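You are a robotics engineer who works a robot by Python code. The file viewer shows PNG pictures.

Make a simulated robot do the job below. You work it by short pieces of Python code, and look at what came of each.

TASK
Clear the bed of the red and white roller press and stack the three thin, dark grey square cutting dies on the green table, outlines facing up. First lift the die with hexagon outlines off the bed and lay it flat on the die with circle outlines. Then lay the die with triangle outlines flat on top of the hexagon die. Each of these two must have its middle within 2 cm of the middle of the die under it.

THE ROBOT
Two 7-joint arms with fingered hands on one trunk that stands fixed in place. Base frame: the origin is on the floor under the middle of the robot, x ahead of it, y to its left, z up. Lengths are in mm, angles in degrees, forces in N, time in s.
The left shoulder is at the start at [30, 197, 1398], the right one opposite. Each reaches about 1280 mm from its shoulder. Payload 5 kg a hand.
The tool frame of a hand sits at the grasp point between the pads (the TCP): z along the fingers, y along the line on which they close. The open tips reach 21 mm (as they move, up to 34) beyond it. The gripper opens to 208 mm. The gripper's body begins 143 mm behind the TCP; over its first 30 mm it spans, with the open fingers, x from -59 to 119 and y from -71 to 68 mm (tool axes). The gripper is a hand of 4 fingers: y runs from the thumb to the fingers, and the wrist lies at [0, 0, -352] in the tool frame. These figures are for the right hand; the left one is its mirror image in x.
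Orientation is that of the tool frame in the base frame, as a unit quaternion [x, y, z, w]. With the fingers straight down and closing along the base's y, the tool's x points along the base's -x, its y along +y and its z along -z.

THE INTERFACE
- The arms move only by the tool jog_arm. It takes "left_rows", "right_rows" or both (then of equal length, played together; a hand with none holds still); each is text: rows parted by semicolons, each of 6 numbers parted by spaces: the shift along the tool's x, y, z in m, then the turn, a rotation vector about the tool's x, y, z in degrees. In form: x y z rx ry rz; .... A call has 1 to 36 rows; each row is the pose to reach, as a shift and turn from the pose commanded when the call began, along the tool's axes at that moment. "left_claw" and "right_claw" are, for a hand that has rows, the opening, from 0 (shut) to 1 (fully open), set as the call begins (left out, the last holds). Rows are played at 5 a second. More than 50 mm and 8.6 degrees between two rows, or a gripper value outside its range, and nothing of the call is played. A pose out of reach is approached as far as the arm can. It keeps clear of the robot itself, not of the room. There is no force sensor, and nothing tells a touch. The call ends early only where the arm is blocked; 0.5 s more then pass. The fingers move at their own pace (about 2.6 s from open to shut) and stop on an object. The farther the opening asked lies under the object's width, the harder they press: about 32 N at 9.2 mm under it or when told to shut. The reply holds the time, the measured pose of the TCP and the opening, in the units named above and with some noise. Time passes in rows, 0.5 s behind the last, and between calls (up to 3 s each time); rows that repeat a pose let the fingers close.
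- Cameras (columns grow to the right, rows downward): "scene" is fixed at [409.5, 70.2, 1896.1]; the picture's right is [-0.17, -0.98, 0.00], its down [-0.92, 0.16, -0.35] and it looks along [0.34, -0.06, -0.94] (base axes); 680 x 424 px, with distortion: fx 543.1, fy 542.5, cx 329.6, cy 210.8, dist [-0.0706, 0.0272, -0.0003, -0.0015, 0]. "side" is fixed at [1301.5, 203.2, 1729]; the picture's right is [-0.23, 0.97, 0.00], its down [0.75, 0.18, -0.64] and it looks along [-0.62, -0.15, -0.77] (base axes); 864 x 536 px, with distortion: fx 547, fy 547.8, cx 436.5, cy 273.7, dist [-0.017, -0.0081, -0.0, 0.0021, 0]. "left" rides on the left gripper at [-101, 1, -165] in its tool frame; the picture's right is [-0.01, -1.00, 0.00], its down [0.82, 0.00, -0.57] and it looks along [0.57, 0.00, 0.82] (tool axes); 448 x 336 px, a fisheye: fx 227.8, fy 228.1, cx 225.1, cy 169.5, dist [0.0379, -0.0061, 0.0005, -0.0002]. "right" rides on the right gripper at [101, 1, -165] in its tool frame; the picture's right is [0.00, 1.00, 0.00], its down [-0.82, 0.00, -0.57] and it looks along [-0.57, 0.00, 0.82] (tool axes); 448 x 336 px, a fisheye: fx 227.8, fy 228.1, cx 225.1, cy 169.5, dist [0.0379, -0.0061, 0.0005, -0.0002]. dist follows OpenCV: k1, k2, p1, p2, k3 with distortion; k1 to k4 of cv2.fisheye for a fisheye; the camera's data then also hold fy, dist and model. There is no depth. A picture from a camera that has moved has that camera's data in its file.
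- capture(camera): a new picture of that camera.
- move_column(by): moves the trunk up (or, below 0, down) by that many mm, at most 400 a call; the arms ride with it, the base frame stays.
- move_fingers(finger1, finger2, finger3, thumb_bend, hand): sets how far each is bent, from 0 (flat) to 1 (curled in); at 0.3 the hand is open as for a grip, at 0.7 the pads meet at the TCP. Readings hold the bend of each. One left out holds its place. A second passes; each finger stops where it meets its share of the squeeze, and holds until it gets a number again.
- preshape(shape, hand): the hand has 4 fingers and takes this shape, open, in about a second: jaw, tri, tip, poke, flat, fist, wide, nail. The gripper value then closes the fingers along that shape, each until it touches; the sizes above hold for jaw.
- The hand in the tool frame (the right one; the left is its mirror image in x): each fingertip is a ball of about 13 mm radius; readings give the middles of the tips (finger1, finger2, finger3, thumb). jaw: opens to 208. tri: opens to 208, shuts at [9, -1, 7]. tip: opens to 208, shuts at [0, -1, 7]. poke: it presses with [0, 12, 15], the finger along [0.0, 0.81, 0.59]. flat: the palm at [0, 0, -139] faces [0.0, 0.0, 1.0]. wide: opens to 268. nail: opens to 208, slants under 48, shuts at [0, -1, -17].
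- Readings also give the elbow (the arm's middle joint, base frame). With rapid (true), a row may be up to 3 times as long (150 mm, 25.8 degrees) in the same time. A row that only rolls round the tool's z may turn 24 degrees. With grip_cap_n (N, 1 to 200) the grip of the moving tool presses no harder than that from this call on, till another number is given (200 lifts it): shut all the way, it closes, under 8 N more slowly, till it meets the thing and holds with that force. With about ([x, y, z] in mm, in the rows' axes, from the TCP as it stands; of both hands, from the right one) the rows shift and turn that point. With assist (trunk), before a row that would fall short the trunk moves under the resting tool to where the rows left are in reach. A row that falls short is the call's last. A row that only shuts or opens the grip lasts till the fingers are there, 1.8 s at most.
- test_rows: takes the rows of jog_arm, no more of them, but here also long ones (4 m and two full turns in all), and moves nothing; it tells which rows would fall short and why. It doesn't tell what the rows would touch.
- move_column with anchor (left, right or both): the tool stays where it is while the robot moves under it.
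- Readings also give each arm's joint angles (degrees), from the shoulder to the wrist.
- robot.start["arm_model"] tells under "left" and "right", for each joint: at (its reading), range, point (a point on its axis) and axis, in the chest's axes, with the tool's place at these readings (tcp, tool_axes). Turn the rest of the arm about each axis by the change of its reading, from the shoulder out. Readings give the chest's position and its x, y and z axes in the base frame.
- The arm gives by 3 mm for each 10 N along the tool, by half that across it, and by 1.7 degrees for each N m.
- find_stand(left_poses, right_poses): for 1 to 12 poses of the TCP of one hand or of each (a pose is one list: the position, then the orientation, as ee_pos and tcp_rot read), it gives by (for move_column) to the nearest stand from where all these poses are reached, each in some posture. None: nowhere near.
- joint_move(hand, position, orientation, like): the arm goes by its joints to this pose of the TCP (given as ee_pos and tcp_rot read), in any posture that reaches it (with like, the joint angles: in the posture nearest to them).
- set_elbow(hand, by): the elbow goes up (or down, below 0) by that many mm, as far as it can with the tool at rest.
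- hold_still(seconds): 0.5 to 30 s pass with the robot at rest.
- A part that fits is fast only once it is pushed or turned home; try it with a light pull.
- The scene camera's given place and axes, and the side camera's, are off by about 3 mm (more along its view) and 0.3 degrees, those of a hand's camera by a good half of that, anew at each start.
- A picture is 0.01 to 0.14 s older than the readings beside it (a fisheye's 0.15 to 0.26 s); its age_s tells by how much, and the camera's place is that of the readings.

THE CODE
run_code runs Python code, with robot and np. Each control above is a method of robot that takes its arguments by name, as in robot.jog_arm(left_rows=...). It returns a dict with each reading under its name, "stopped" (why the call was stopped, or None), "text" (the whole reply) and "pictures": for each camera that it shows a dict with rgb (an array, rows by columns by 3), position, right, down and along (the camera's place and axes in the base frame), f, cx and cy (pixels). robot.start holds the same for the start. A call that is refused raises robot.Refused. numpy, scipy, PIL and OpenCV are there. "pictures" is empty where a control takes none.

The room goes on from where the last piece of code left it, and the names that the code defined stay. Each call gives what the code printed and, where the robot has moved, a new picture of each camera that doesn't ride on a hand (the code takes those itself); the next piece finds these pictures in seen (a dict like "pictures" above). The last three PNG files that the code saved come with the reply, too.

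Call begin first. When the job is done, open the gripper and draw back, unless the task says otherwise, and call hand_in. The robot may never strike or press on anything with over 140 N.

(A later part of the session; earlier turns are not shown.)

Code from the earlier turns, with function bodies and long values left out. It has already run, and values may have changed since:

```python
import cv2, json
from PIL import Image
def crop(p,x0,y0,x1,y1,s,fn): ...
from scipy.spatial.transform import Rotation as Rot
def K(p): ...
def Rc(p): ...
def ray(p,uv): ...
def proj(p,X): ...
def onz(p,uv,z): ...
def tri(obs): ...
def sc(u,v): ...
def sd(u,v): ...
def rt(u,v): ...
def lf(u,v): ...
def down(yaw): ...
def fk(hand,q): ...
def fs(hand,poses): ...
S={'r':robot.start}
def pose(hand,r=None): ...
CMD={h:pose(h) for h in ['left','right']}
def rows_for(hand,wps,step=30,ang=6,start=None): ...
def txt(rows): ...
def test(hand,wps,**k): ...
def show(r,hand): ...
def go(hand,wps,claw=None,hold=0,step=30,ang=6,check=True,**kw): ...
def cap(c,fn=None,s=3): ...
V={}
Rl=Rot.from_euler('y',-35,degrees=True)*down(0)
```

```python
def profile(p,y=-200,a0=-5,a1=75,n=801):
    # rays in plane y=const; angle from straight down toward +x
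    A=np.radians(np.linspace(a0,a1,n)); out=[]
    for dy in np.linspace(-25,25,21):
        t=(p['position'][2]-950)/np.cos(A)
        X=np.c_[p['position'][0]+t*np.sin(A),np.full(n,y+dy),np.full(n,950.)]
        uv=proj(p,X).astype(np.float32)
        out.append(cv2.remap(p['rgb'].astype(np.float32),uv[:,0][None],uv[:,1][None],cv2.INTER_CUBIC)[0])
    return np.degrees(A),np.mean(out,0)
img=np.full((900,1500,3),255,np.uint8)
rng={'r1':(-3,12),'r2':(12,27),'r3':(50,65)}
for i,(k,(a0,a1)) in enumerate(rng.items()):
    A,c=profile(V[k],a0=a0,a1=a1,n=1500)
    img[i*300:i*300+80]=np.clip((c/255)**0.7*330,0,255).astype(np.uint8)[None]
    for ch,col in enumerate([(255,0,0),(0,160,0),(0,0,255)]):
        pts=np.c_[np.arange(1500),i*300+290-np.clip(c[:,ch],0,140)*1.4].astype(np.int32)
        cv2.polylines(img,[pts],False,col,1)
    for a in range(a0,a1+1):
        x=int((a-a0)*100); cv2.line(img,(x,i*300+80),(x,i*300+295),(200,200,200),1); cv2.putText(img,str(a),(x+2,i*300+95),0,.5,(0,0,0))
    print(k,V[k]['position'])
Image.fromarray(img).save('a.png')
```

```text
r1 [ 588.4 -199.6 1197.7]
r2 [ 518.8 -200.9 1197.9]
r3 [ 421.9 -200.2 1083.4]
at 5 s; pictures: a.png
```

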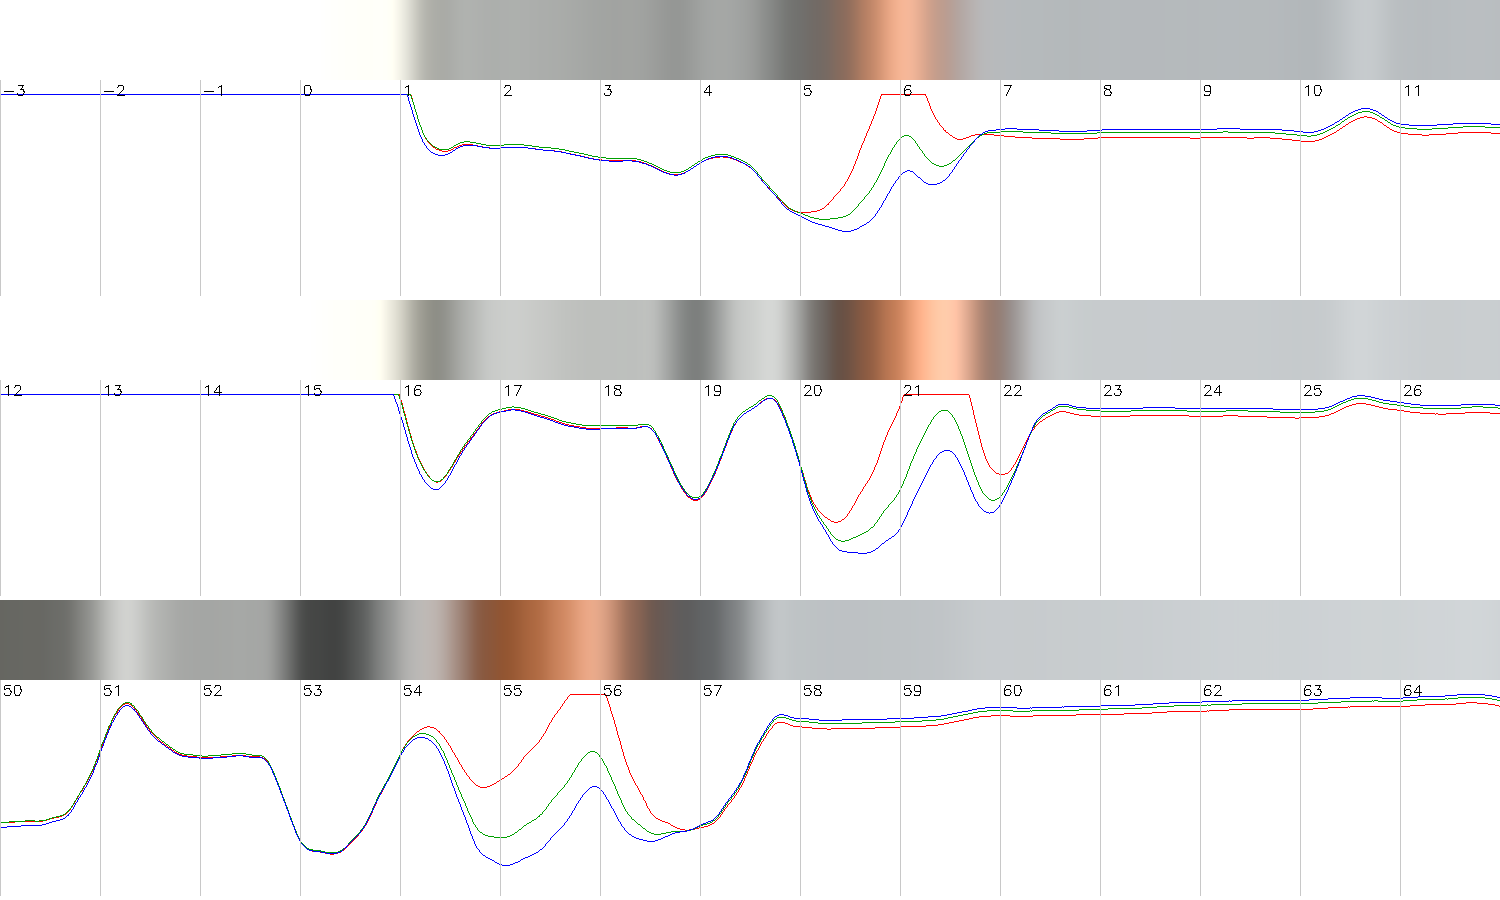

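```python
go('right',[([620,-200,1060],Rl),([660,-230,1150],down(0))])
go('right',[([520,-640,1250],down(-30))],step=35,hold=1)
print(test('left',[([692,0,1150],down(0)),([692,-200,1100],down(0)),([692,-200,970],down(0))]))
print(test('left',[([692,0,1150],down(-45)),([692,-200,1100],down(-90)),([692,-200,970],down(-90))]))
```

```text
t 7.6 stop None pos [657.5, -232.1, 1151.9] gap 208.1 bend [0.3, 0.3, 0.3, 0.3]
  err [-2.5 -2.1  1.9] [ 0.2  0.  -0.1] J [-12.5, 30.8, -15.7, 104.3, -16.5, 46.6, -79.4] elbow [306.5, -285.0, 1782.8] chest [5.4, 0.6, 1396.3]
t 11.4 stop None pos [519.0, -642.1, 1251.0] gap 208.1 bend [0.3, 0.3, 0.3, 0.3]
  err [-1.  -2.1  1. ] [ 0.2 -0.1  0.2] J [12.5, 16.3, -28.6, 94.4, -8.7, 58.6, -95.7] elbow [196.0, -404.4, 1798.7] chest [5.5, -1.3, 1394.8]
every row is in reach
left fingertips at the last pose, as now bent (base frame): [[729.0, -83.0, 964.0], [692.0, -83.0, 964.0], [655.0, -83.0, 963.0], [692.0, -320.0, 966.0]]
every row is in reach
left fingertips at the last pose, as now bent (base frame): [[809.0, -237.0, 964.0], [809.0, -200.0, 964.0], [809.0, -163.0, 964.0], [572.0, -201.0, 965.0]]
at 11 s; pictures: scene, side
```

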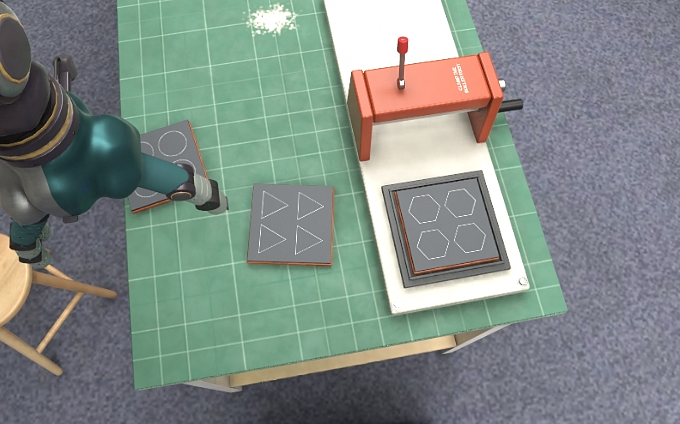

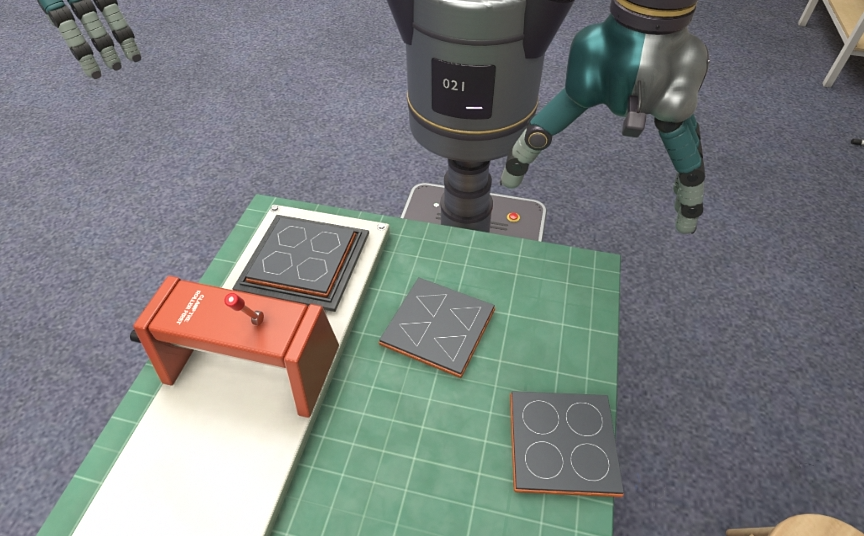

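```python
def ortho(p,cx,cy,z,half=130,s=3,yaw=0):
    # top-down: image up = +x, image left = +y (rotated by yaw)
    n=int(2*half*s); g=(np.arange(n)+.5)/s-half
    U,W=np.meshgrid(g,g); a,b=-W,-U; c,sn=np.cos(np.radians(yaw)),np.sin(np.radians(yaw))
    X=np.c_[(cx+c*a-sn*b).ravel(),(cy+sn*a+c*b).ravel(),np.full(n*n,float(z))]
    uv=proj(p,X).astype(np.float32).reshape(n,n,2)
    return cv2.remap(p['rgb'],uv[...,0],uv[...,1],cv2.INTER_CUBIC)
def mark(im,half=130,s=3,w=77):
    im=im.copy(); c=int(half*s); k=int(w*s)
    for dx in (-1,1):
        for dy in (-1,1):
            cv2.drawMarker(im,(c+dx*k,c+dy*k),(255,255,0),cv2.MARKER_CROSS,24,1)
    cv2.drawMarker(im,(c,c),(255,255,0),cv2.MARKER_CROSS,24,1)
    return im
go('left',[([900,312,1060],down(10.5)),([900,312,1020],down(10.5))],claw=0.8,hold=3)
print(S['r']['left_fingertips'])
V['l1']=cap('left')
go('left',[([758,81,1020],down(-12))],hold=3)
print(S['r']['left_fingertips'])
V['l2']=cap('left')
V['sc']=cap('scene');V['sd']=cap('side')
Image.fromarray(cv2.resize(np.hstack([V['l1']['rgb'],V['l2']['rgb']]),None,fx=1.8,fy=1.8,interpolation=cv2.INTER_CUBIC)).save('a.png')
Image.fromarray(np.hstack([mark(ortho(V['l1'],925,316,919,yaw=10.5)),mark(ortho(V['l2'],758,81,919,yaw=-12))])).save('b.png')
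```

```text
t 15.1 stop None pos [898.5, 312.6, 1020.6] gap 165.4 bend [0.38, 0.38, 0.38, 0.39]
  err [-1.5  0.6  0.6] [-0.3 -0.  -0.2] J [5.3, 64.9, -6.3, 49.7, -15.4, 63.3, 99.2] elbow [480.1, 296.6, 1535.8] chest [6.2, -1.1, 1398.2]
[[-37.2, 96.1, 9.1], [0.4, 96.4, 8.9], [37.6, 96.6, 8.9], [-0.2, -100.0, 5.7]]
t 18.1 stop None pos [757.1, 78.9, 1021.2] gap 165.4 bend [0.38, 0.38, 0.38, 0.39]
  err [-0.9 -2.1  1.2] [0.  0.2 0.2] J [-11.3, 53.4, -5.1, 86.1, -22.2, 45.5, 102.6] elbow [432.2, 213.8, 1657.9] chest [5.7, -2.9, 1395.8]
[[-37.2, 96.1, 9.1], [0.4, 96.4, 8.9], [37.6, 96.6, 8.9], [-0.2, -100.0, 5.7]]
at 18 s; pictures: scene, side, a.png, b.png
```

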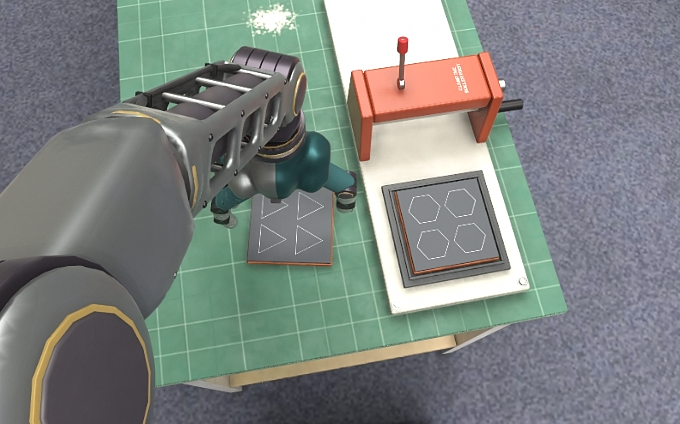

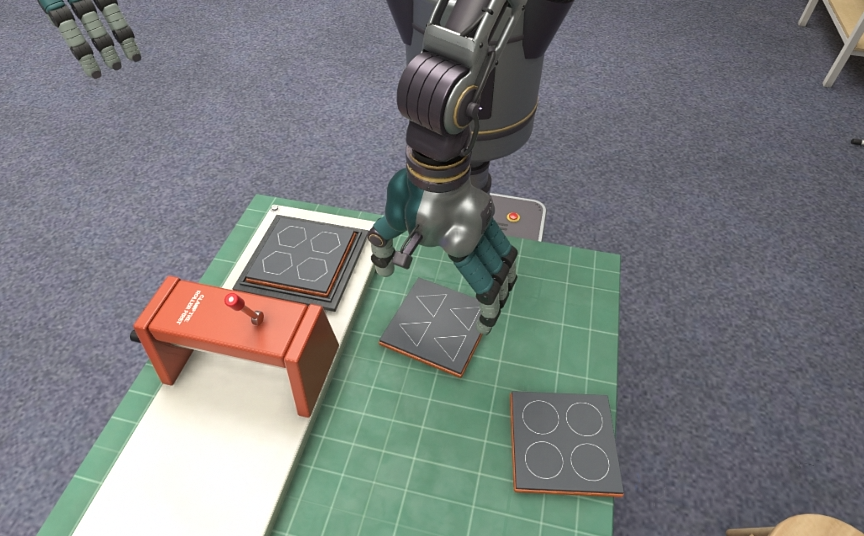

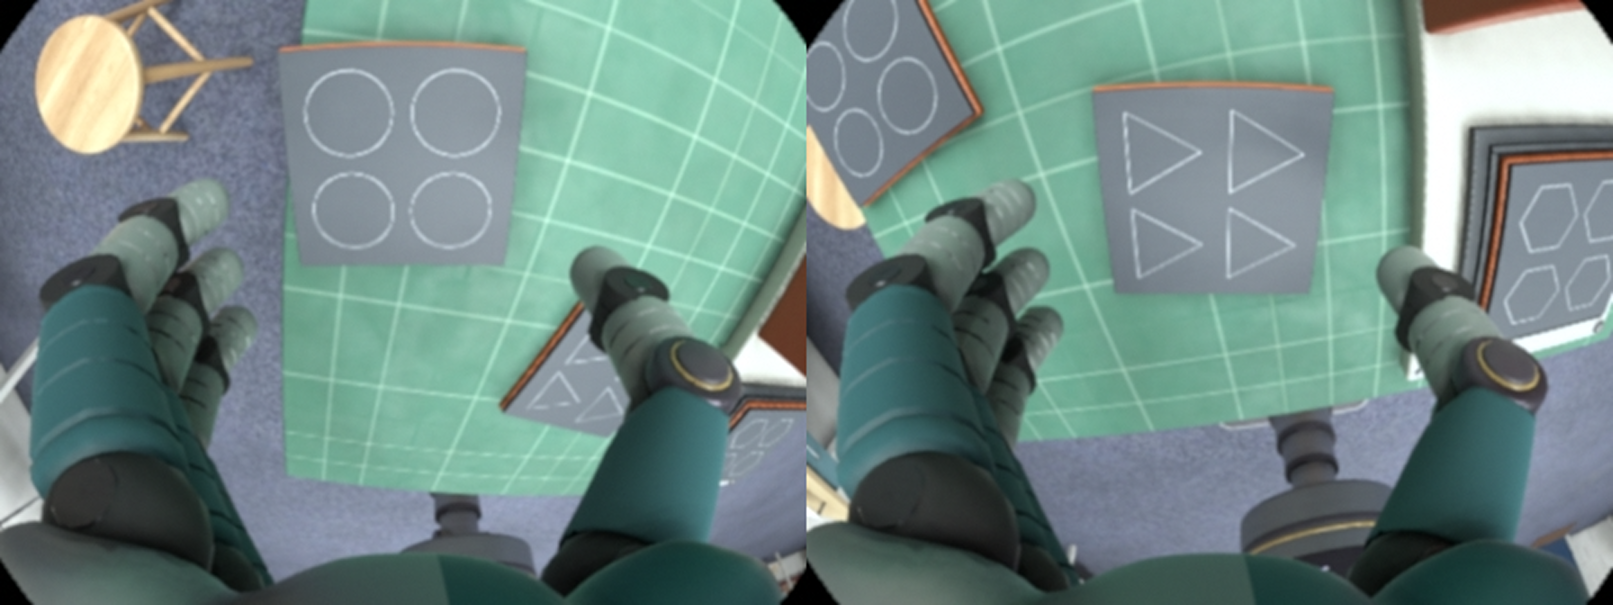

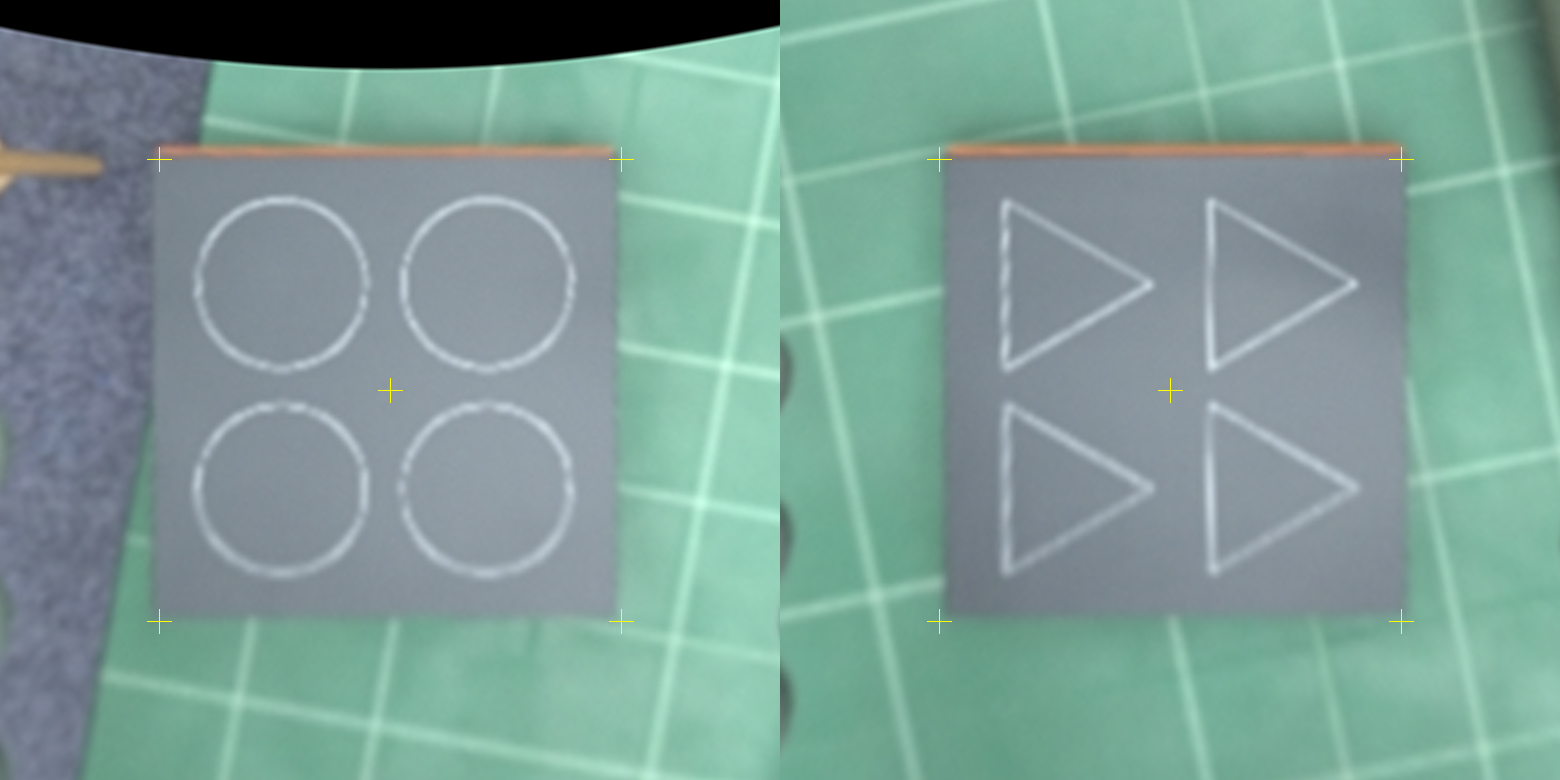

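```python
def grasp_R(yaw): return down(yaw)*Rot.from_euler('x',-0.95,degrees=True)
go('left',[([700,40,1060],down(-5)),([692,-198,1060],grasp_R(0)),([692,-198,1020],grasp_R(0))],hold=4)
def tips(hand='left'):
    p,R=pose(hand); return p+R.apply(np.array(S['r'][hand+'_fingertips']))
print(tips())
V['l3']=cap('left','a.png')
Image.fromarray(np.hstack([mark(ortho(V['l3'],692,-200,959.5)),mark(ortho(V['r1'],692,-200,959.5))])).save('b.png')
```

```text
t 21.8 stop None pos [691.4, -199.1, 1021.4] gap 165.4 bend [0.38, 0.38, 0.38, 0.39]
  err [-0.6 -1.1  1.4] [-0.1 -0.2 -0.1] J [-33.0, 64.1, -6.2, 78.9, -16.7, 48.6, 132.0] elbow [408.3, 23.6, 1640.0] chest [5.1, -4.5, 1395.5]
[[ 728.8 -103.  1013.8]
 [ 691.2 -102.6 1013.8]
 [ 654.  -102.3 1013.7]
 [ 691.4 -299.  1014.3]]
at 22 s; pictures: scene, side, a.png, b.png
```

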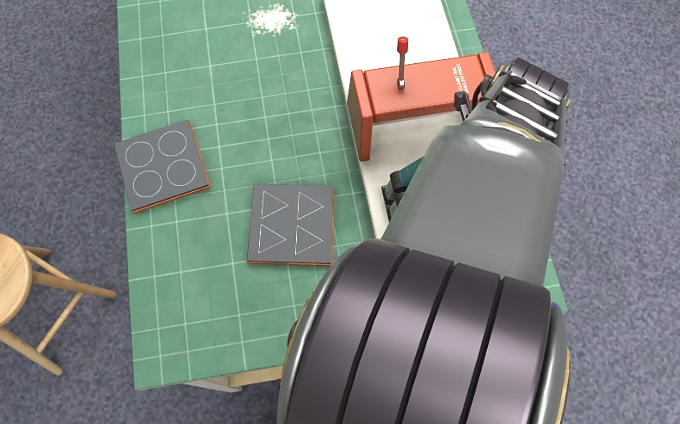

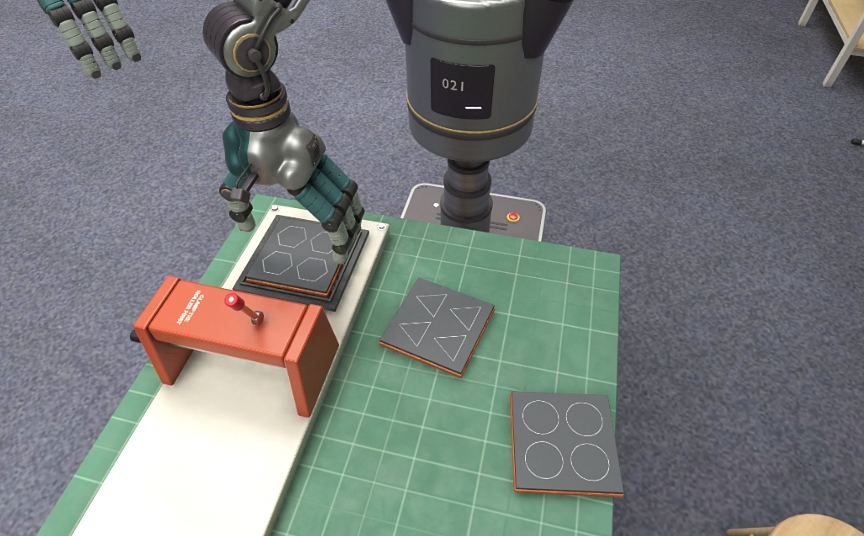

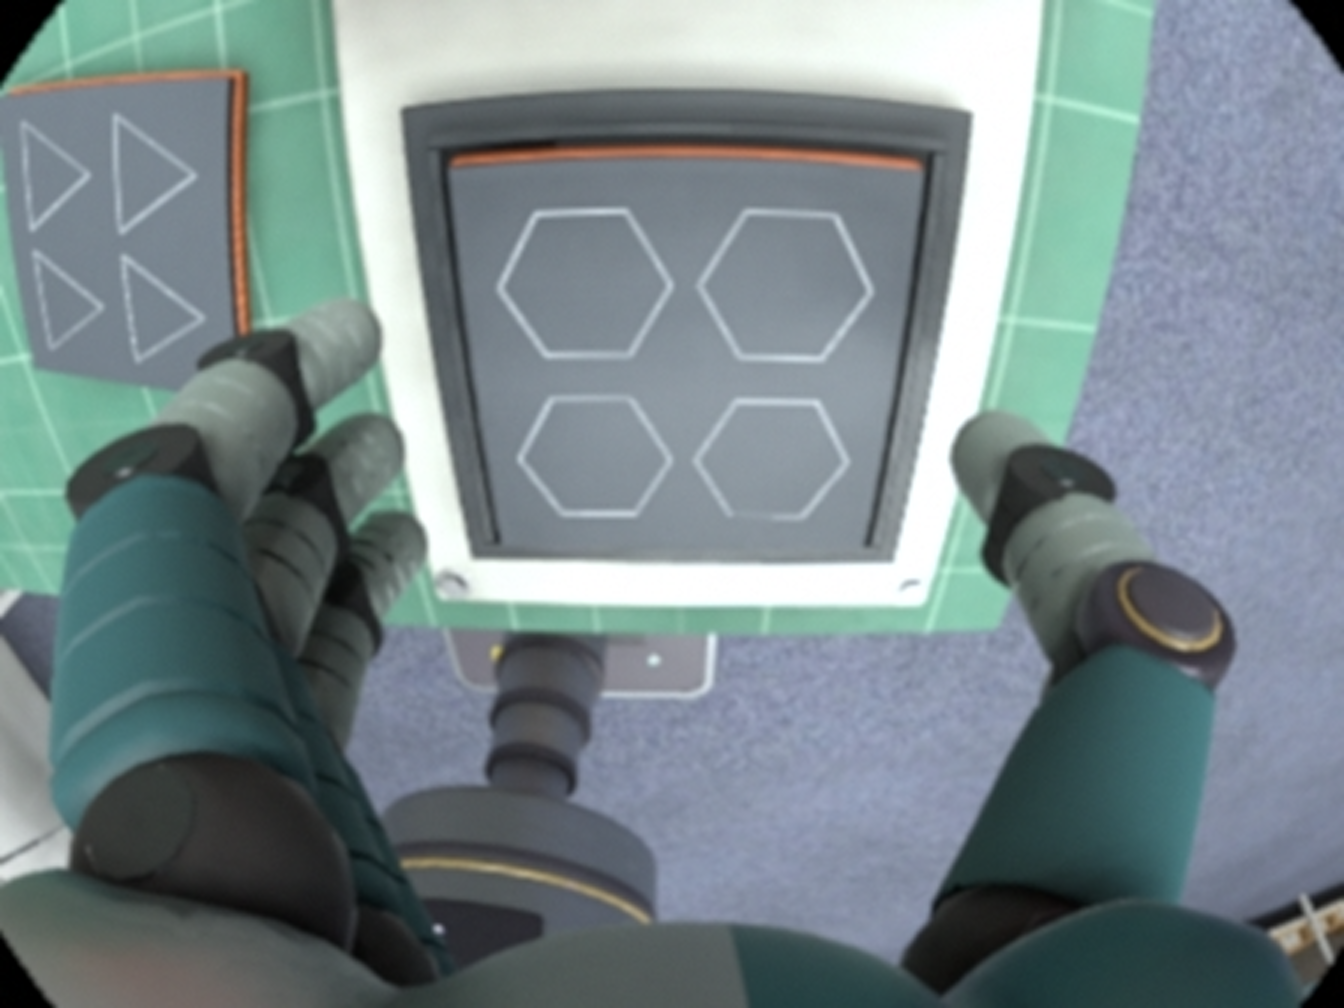

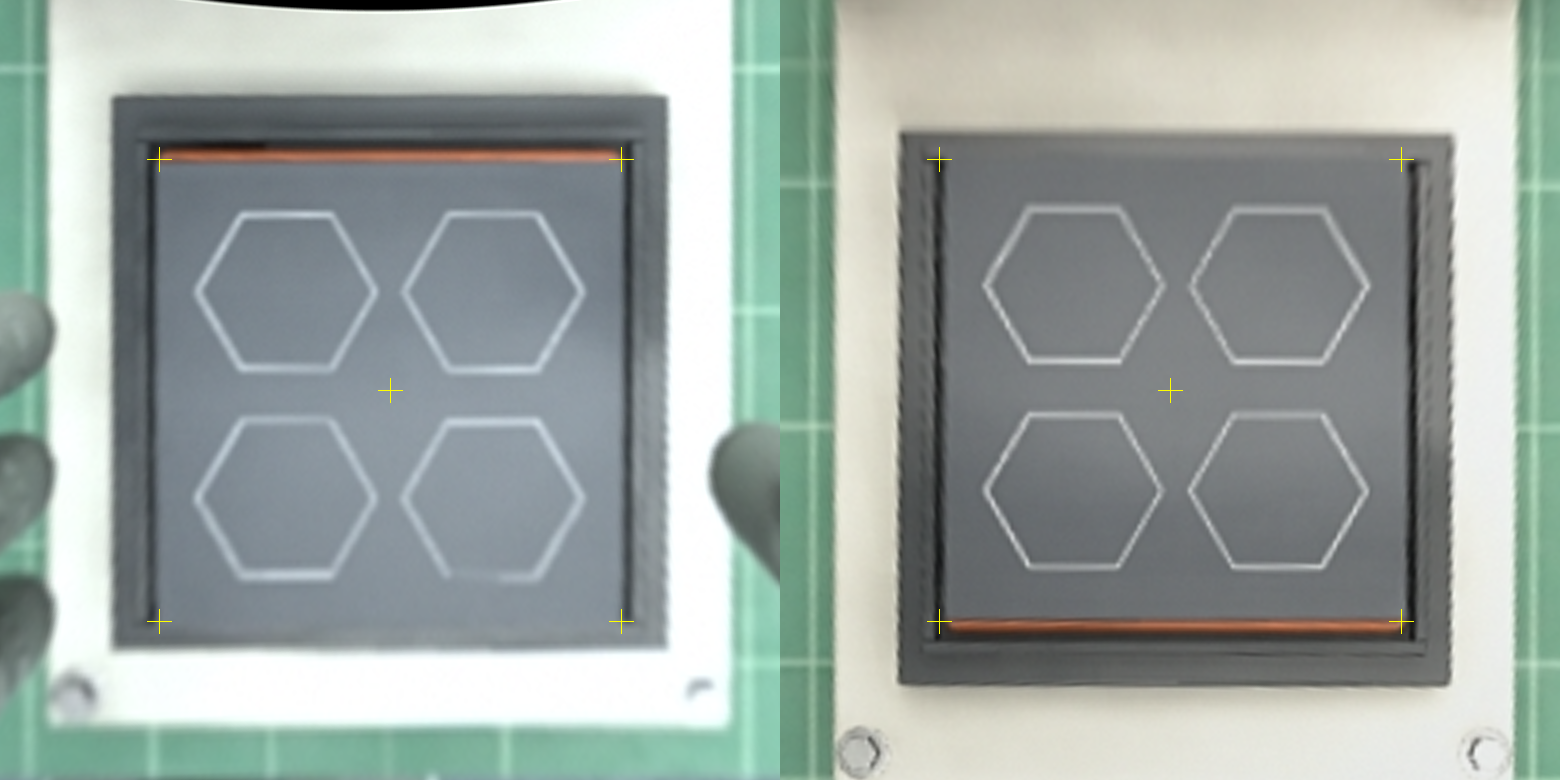

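```python
go('left',[([691.3,-198.3,985],grasp_R(0),12),([691.3,-198.3,974],grasp_R(0),4)],hold=3)
print(tips())
V['l4']=cap('left','a.png')
crop(cap('side'),200,150,420,330,6,'b.png')
```

```text
t 23.6 stop None pos [690.8, -197.5, 975.5] gap 165.4 bend [0.38, 0.38, 0.38, 0.39]
  err [-0.5  0.8  1.5] [-0.1 -0.2 -0.1] J [-32.5, 67.7, -6.9, 78.3, -16.5, 45.4, 131.9] elbow [420.0, 17.3, 1610.9] chest [5.2, -4.5, 1395.5]
[[ 728.2 -101.4  967.9]
 [ 690.6 -101.   967.9]
 [ 653.4 -100.7  967.8]
 [ 690.8 -297.4  968.4]]
at 24 s; pictures: scene, side, a.png, b.png
```

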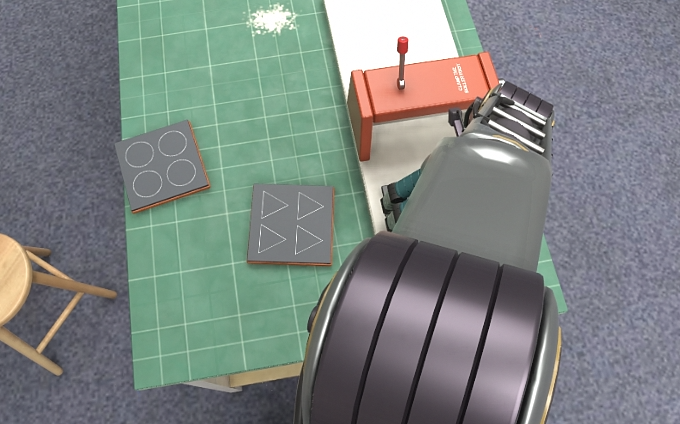

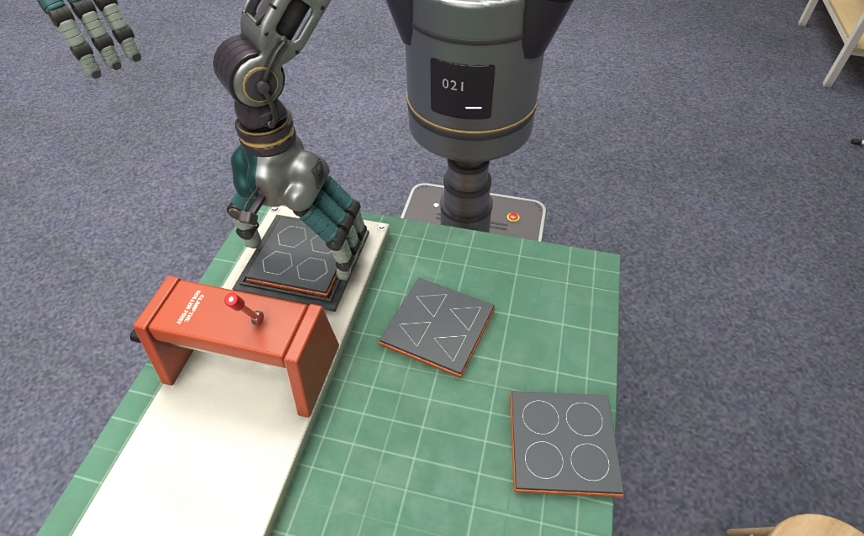

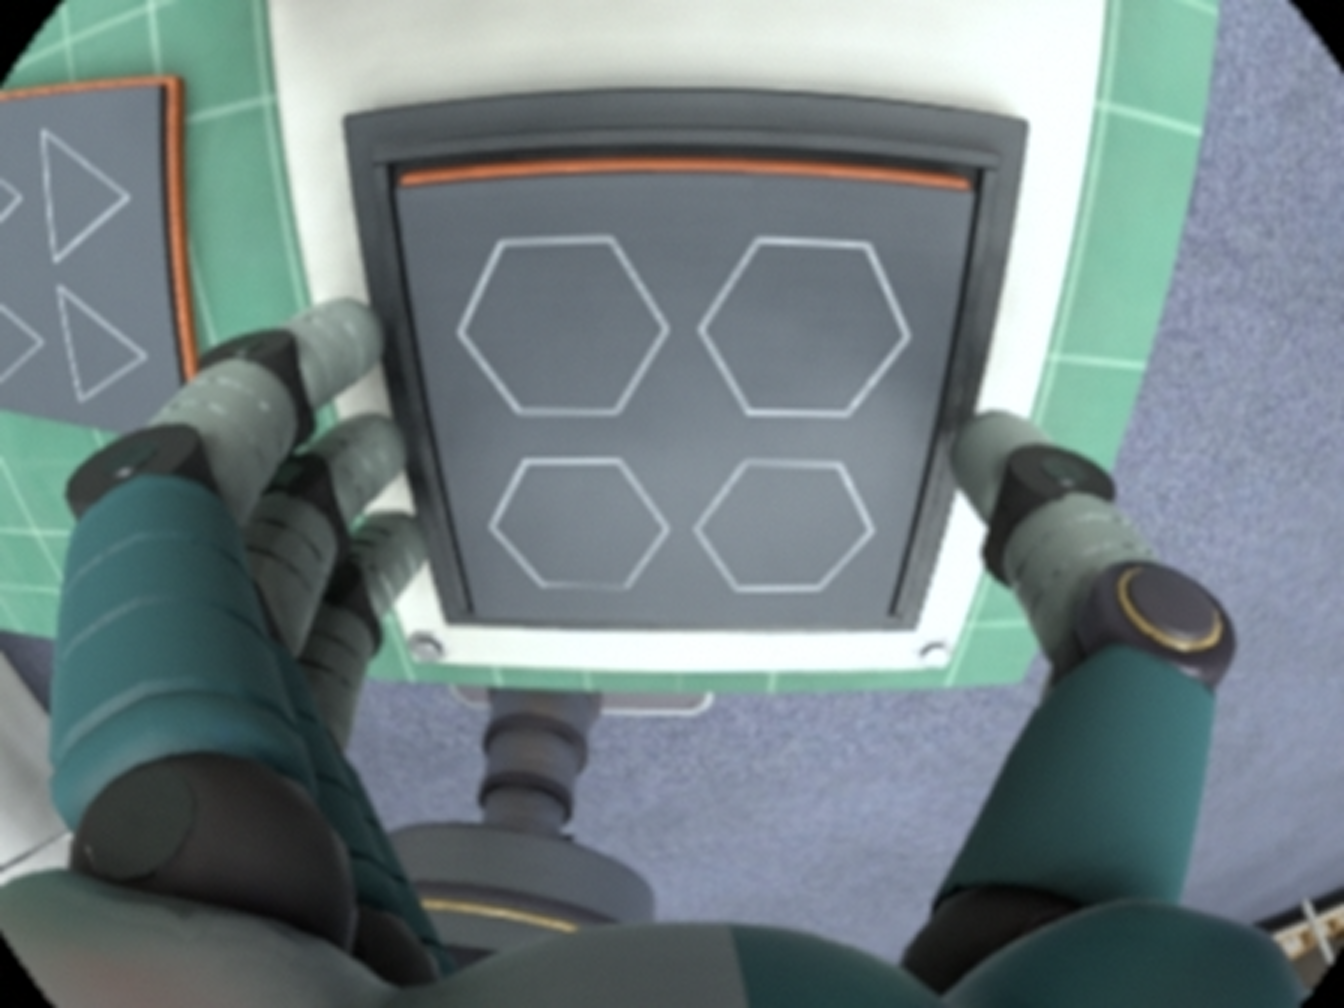

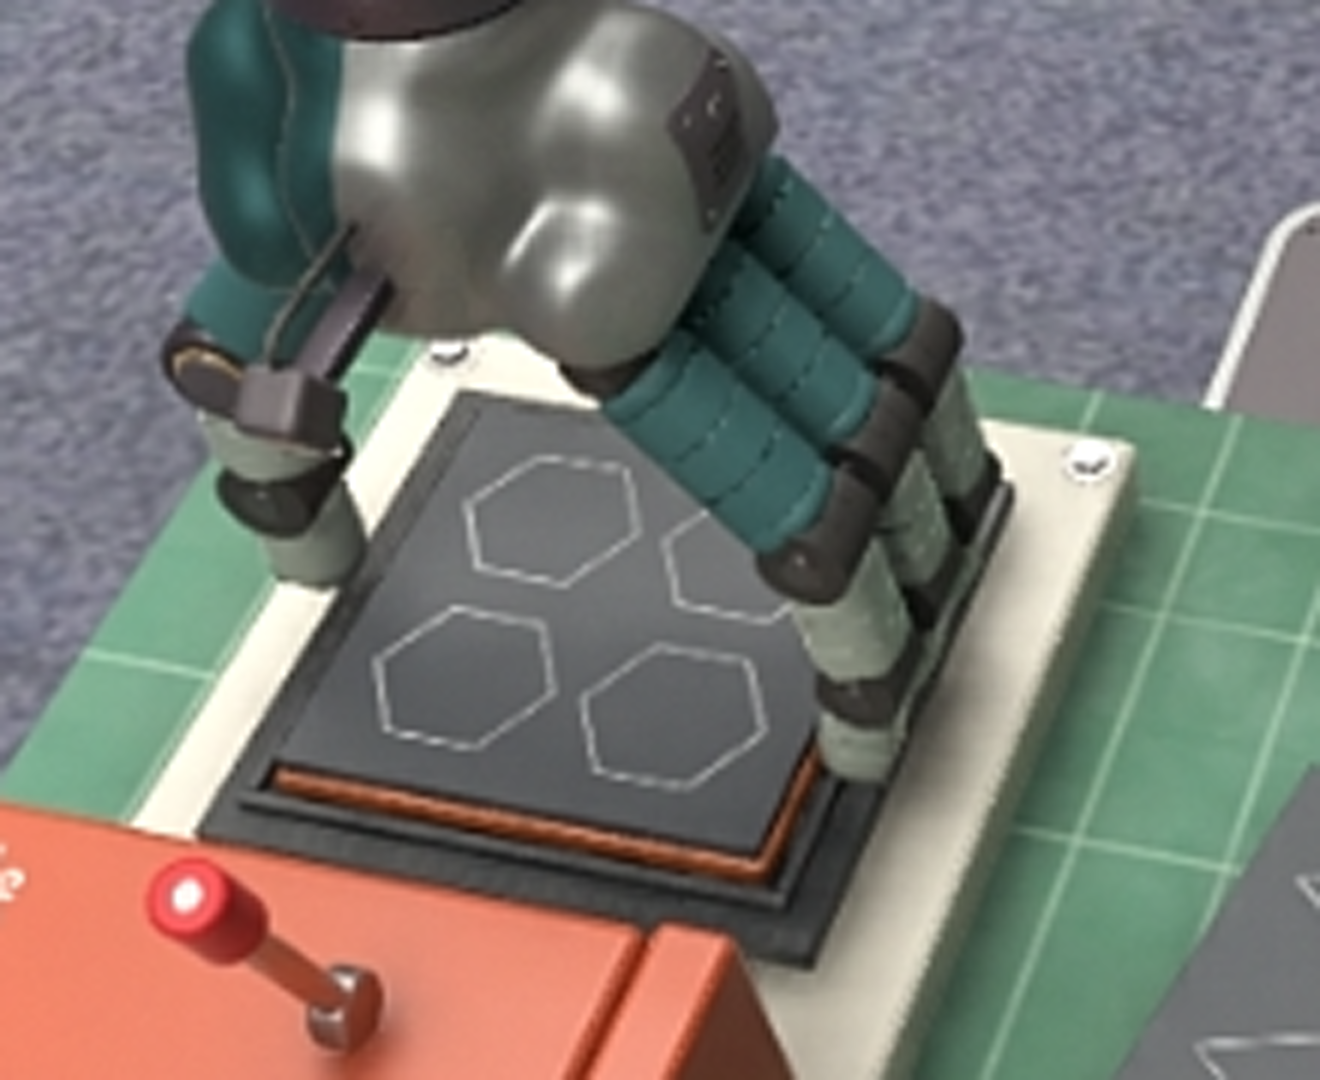

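```python
go('left',[([691.5,-199.3,969],grasp_R(0),2)],hold=3)
print(tips())
r=go('left',[CMD['left']],claw=0.0,hold=6,grip_cap_n=6)
print(r['left_fingertips']);print(tips())
V['l5']=cap('left','a.png')
crop(cap('side'),200,150,420,330,6,'b.png')
```

```text
t 25.1 stop None pos [691.1, -198.9, 971.3] gap 165.4 bend [0.38, 0.38, 0.38, 0.39]
  err [-0.4  0.4  2.3] [-0.1 -0.2 -0.1] J [-32.0, 68.2, -6.2, 78.1, -17.6, 45.2, 132.7] elbow [421.3, 17.6, 1607.5] chest [5.0, -3.6, 1395.6]
[[ 728.5 -102.8  963.7]
 [ 690.9 -102.4  963.7]
 [ 653.7 -102.1  963.6]
 [ 691.1 -298.8  964.2]]
t 27.5 stop None pos [691.1, -198.7, 971.8] gap 147.5 bend [0.42, 0.42, 0.42, 0.41]
  err [-0.4  0.6  2.8] [-0.4 -0.1 -0.1] J [-31.9, 68.1, -6.1, 78.2, -17.5, 45.1, 132.6] elbow [421.4, 22.3, 1608.0] chest [5.0, -3.4, 1395.6]
[[-37.0, 86.3, 8.0], [0.5, 86.8, 8.2], [37.4, 85.6, 8.0], [0.3, -92.7, 6.2]]
[[ 728.3 -112.4  964.7]
 [ 690.8 -111.8  964.5]
 [ 653.9 -112.9  964.6]
 [ 690.6 -291.3  964.7]]
at 28 s; pictures: scene, side, a.png, b.png
```

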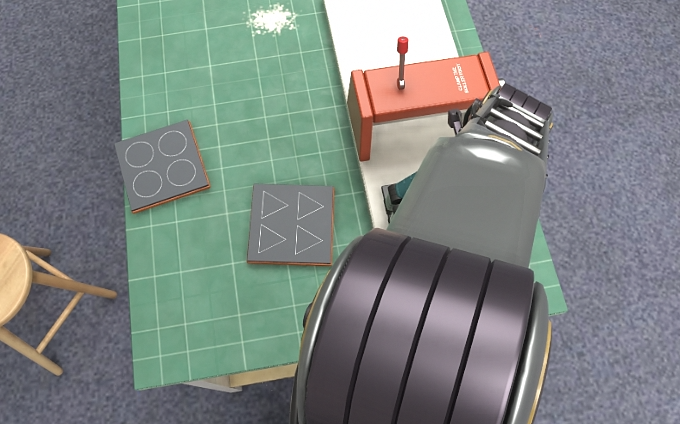

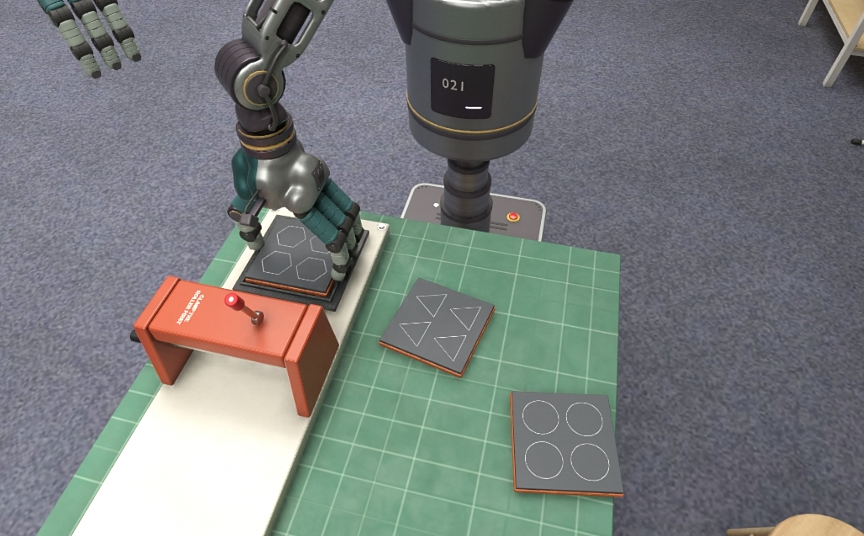

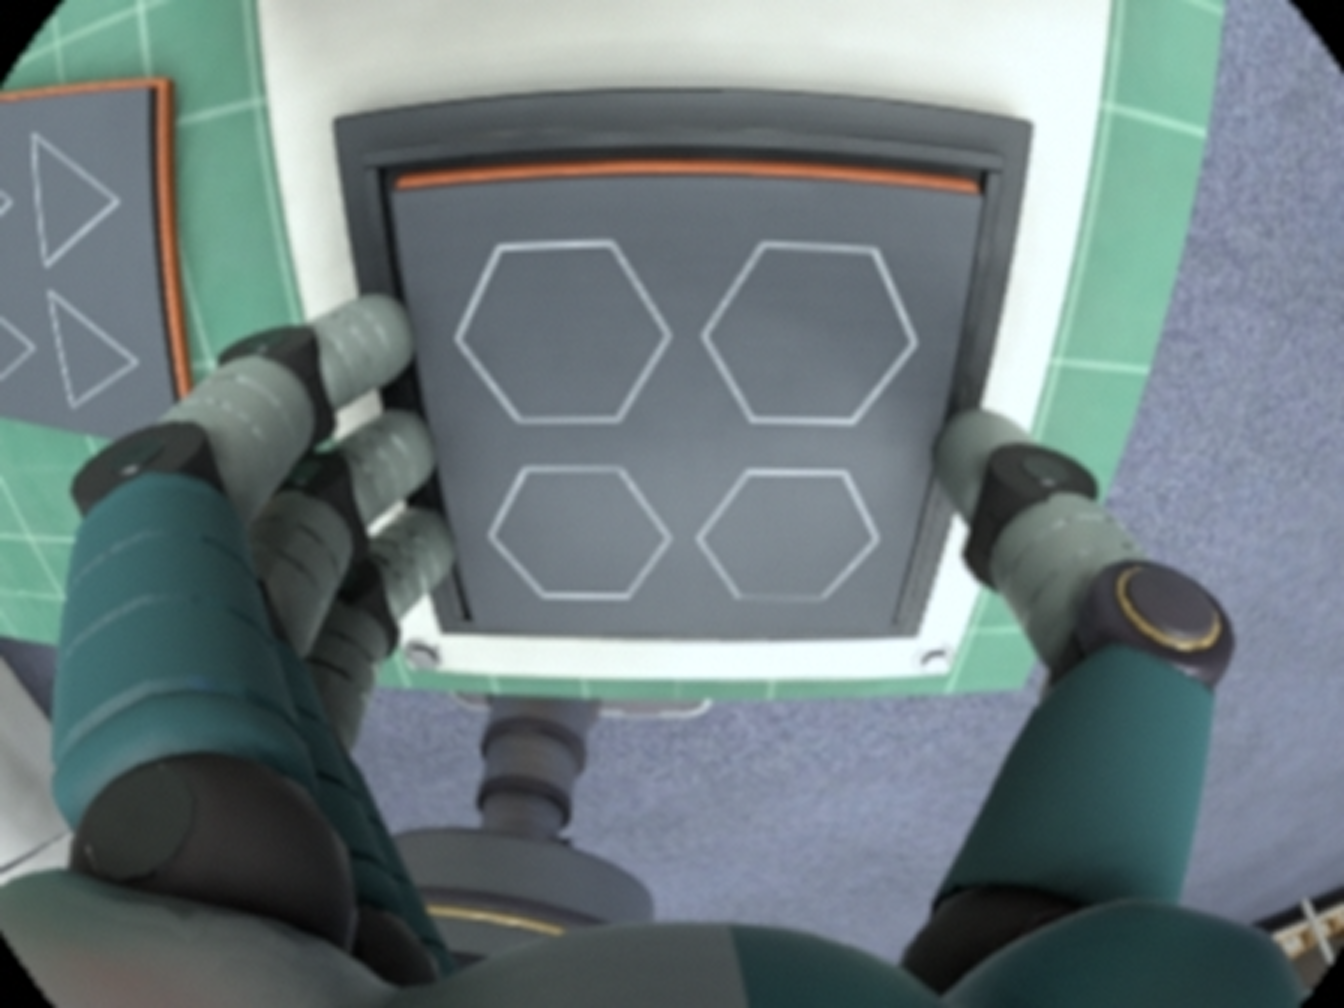

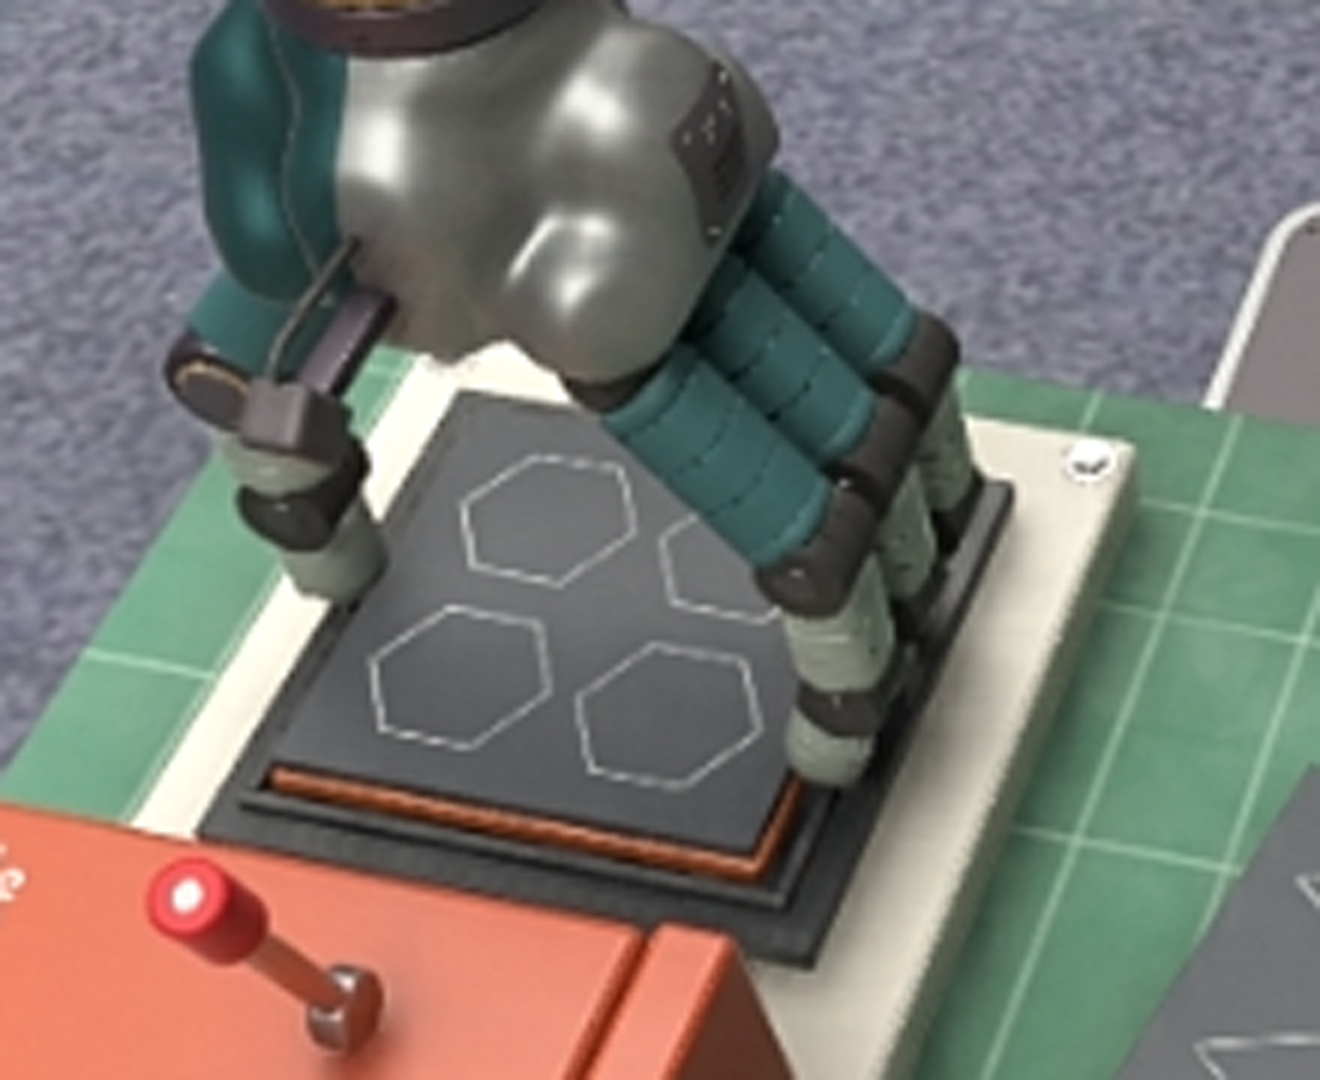

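```python
r=go('left',[CMD['left']],claw=0.735,hold=3)
print(r['left_fingertips']);print(tips())
for z in [967.5,966,964.5]:
    r=go('left',[([691.5,-199.0,z],grasp_R(0),2)],hold=3)
    print(r['left_fingertips']);print(tips())
```

```text
t 28.9 stop None pos [691.1, -199.0, 971.4] gap 150.3 bend [0.41, 0.41, 0.41, 0.41]
  err [-0.4  0.3  2.4] [-0.1 -0.1 -0.1] J [-32.0, 68.2, -6.2, 78.1, -17.6, 45.2, 132.6] elbow [422.5, 17.3, 1614.2] chest [5.0, -3.6, 1395.6]
[[-36.9, 88.4, 8.0], [0.2, 88.6, 8.1], [36.9, 87.4, 7.7], [0.8, -96.0, 6.8]]
[[ 728.2 -110.6  964.7]
 [ 691.1 -110.3  964.5]
 [ 654.4 -111.4  964.9]
 [ 690.1 -294.9  963.3]]
t 29.8 stop None pos [690.0, -199.1, 969.4] gap 150.4 bend [0.41, 0.41, 0.41, 0.41]
  err [-1.5 -0.1  1.9] [-0.3 -0.1 -0.2] J [-31.9, 68.2, -6.2, 78.2, -17.5, 44.9, 132.6] elbow [423.4, 19.5, 1608.5] chest [5.0, -3.5, 1395.6]
[[-36.9, 88.4, 8.0], [0.2, 88.6, 8.1], [36.9, 87.4, 7.7], [0.8, -96.0, 6.8]]
[[ 727.3 -110.8  962.5]
 [ 690.2 -110.4  962.4]
 [ 653.5 -111.5  962.7]
 [ 688.8 -295.   961.4]]
t 30.8 stop None pos [690.3, -199.4, 968.9] gap 152.8 bend [0.41, 0.41, 0.41, 0.4]
  err [-1.2 -0.4  2.9] [-0.3  0.  -0.2] J [-31.9, 68.3, -6.2, 78.0, -17.5, 45.1, 132.6] elbow [423.5, 19.0, 1611.0] chest [4.8, -3.6, 1395.7]
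[[-36.9, 88.4, 8.0], [0.2, 88.6, 8.1], [36.9, 87.4, 7.7], [0.1, -94.6, 5.3]]
[[ 727.6 -111.1  962. ]
 [ 690.5 -110.7  961.9]
 [ 653.8 -111.8  962.3]
 [ 689.8 -293.9  962.5]]
t 32.0 stop None pos [690.6, -200.1, 968.5] gap 152.2 bend [0.41, 0.41, 0.41, 0.4]
  err [-0.9 -1.1  4. ] [-0.1 -0.1 -0.1] J [-32.0, 68.6, -6.3, 77.7, -17.5, 45.3, 132.7] elbow [420.2, 16.5, 1605.8] chest [4.6, -3.7, 1395.6]
[[-36.3, 89.7, 7.7], [0.0, 89.8, 8.0], [36.7, 89.7, 7.8], [0.4, -95.5, 4.6]]
[[ 727.1 -110.4  962.1]
 [ 690.8 -110.2  961.8]
 [ 654.1 -110.2  961.9]
 [ 690.  -295.5  962.6]]
at 32 s; pictures: scene, side
```

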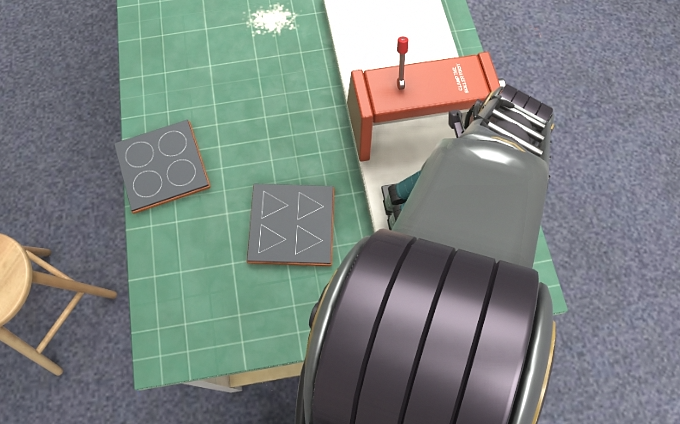

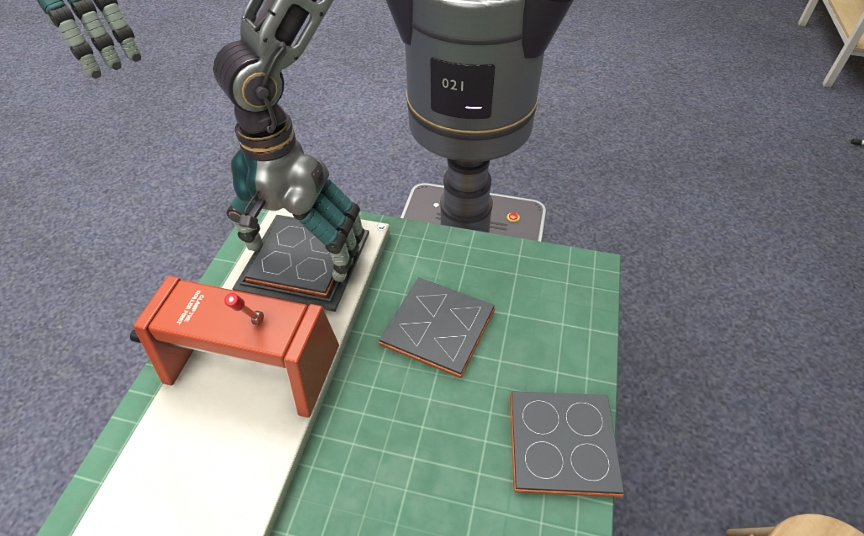

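```python
r=go('left',[([691.5,-199.0,965],grasp_R(0),2)],claw=0.0,hold=8,grip_cap_n=22)
print(r['left_fingertips']);print(tips())
V['l6']=cap('left')
r=go('left',[([691.5,-199.0,975],grasp_R(0),2),([691.5,-199.0,984],grasp_R(0),3)],hold=3)
print(r['left_fingertips']);print(tips())
V['l7']=cap('left','a.png')
crop(cap('side'),200,150,420,330,6,'b.png')
```

```text
t 34.0 stop None pos [690.0, -199.9, 968.4] gap 145.6 bend [0.42, 0.42, 0.42, 0.42]
  err [-1.5 -0.9  3.4] [-0.4 -0.2 -0.1] J [-31.9, 68.3, -6.2, 78.0, -17.5, 45.0, 132.6] elbow [427.2, 19.7, 1610.0] chest [4.8, -3.5, 1395.7]
[[-36.9, 86.2, 7.4], [0.2, 86.1, 8.1], [37.1, 85.8, 7.9], [-0.5, -92.6, 5.1]]
[[ 727.1 -113.7  962. ]
 [ 690.  -113.7  961.2]
 [ 653.1 -114.   961.2]
 [ 690.3 -292.4  962.4]]
t 36.3 stop None pos [691.2, -199.5, 984.0] gap 145.5 bend [0.42, 0.42, 0.42, 0.42]
  err [-0.3 -0.5  0. ] [-0.1 -0.1 -0. ] J [-32.3, 67.0, -6.3, 78.3, -17.2, 46.1, 132.4] elbow [415.8, 21.2, 1619.5] chest [5.3, -3.6, 1395.6]
[[-36.7, 84.4, 7.5], [0.6, 85.3, 7.9], [37.6, 84.3, 7.8], [-0.5, -92.6, 5.1]]
[[ 727.9 -115.   977.8]
 [ 690.6 -114.1  977.3]
 [ 653.6 -115.1  977.3]
 [ 691.7 -292.   977.6]]
at 36 s; pictures: scene, side, a.png, b.png
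```

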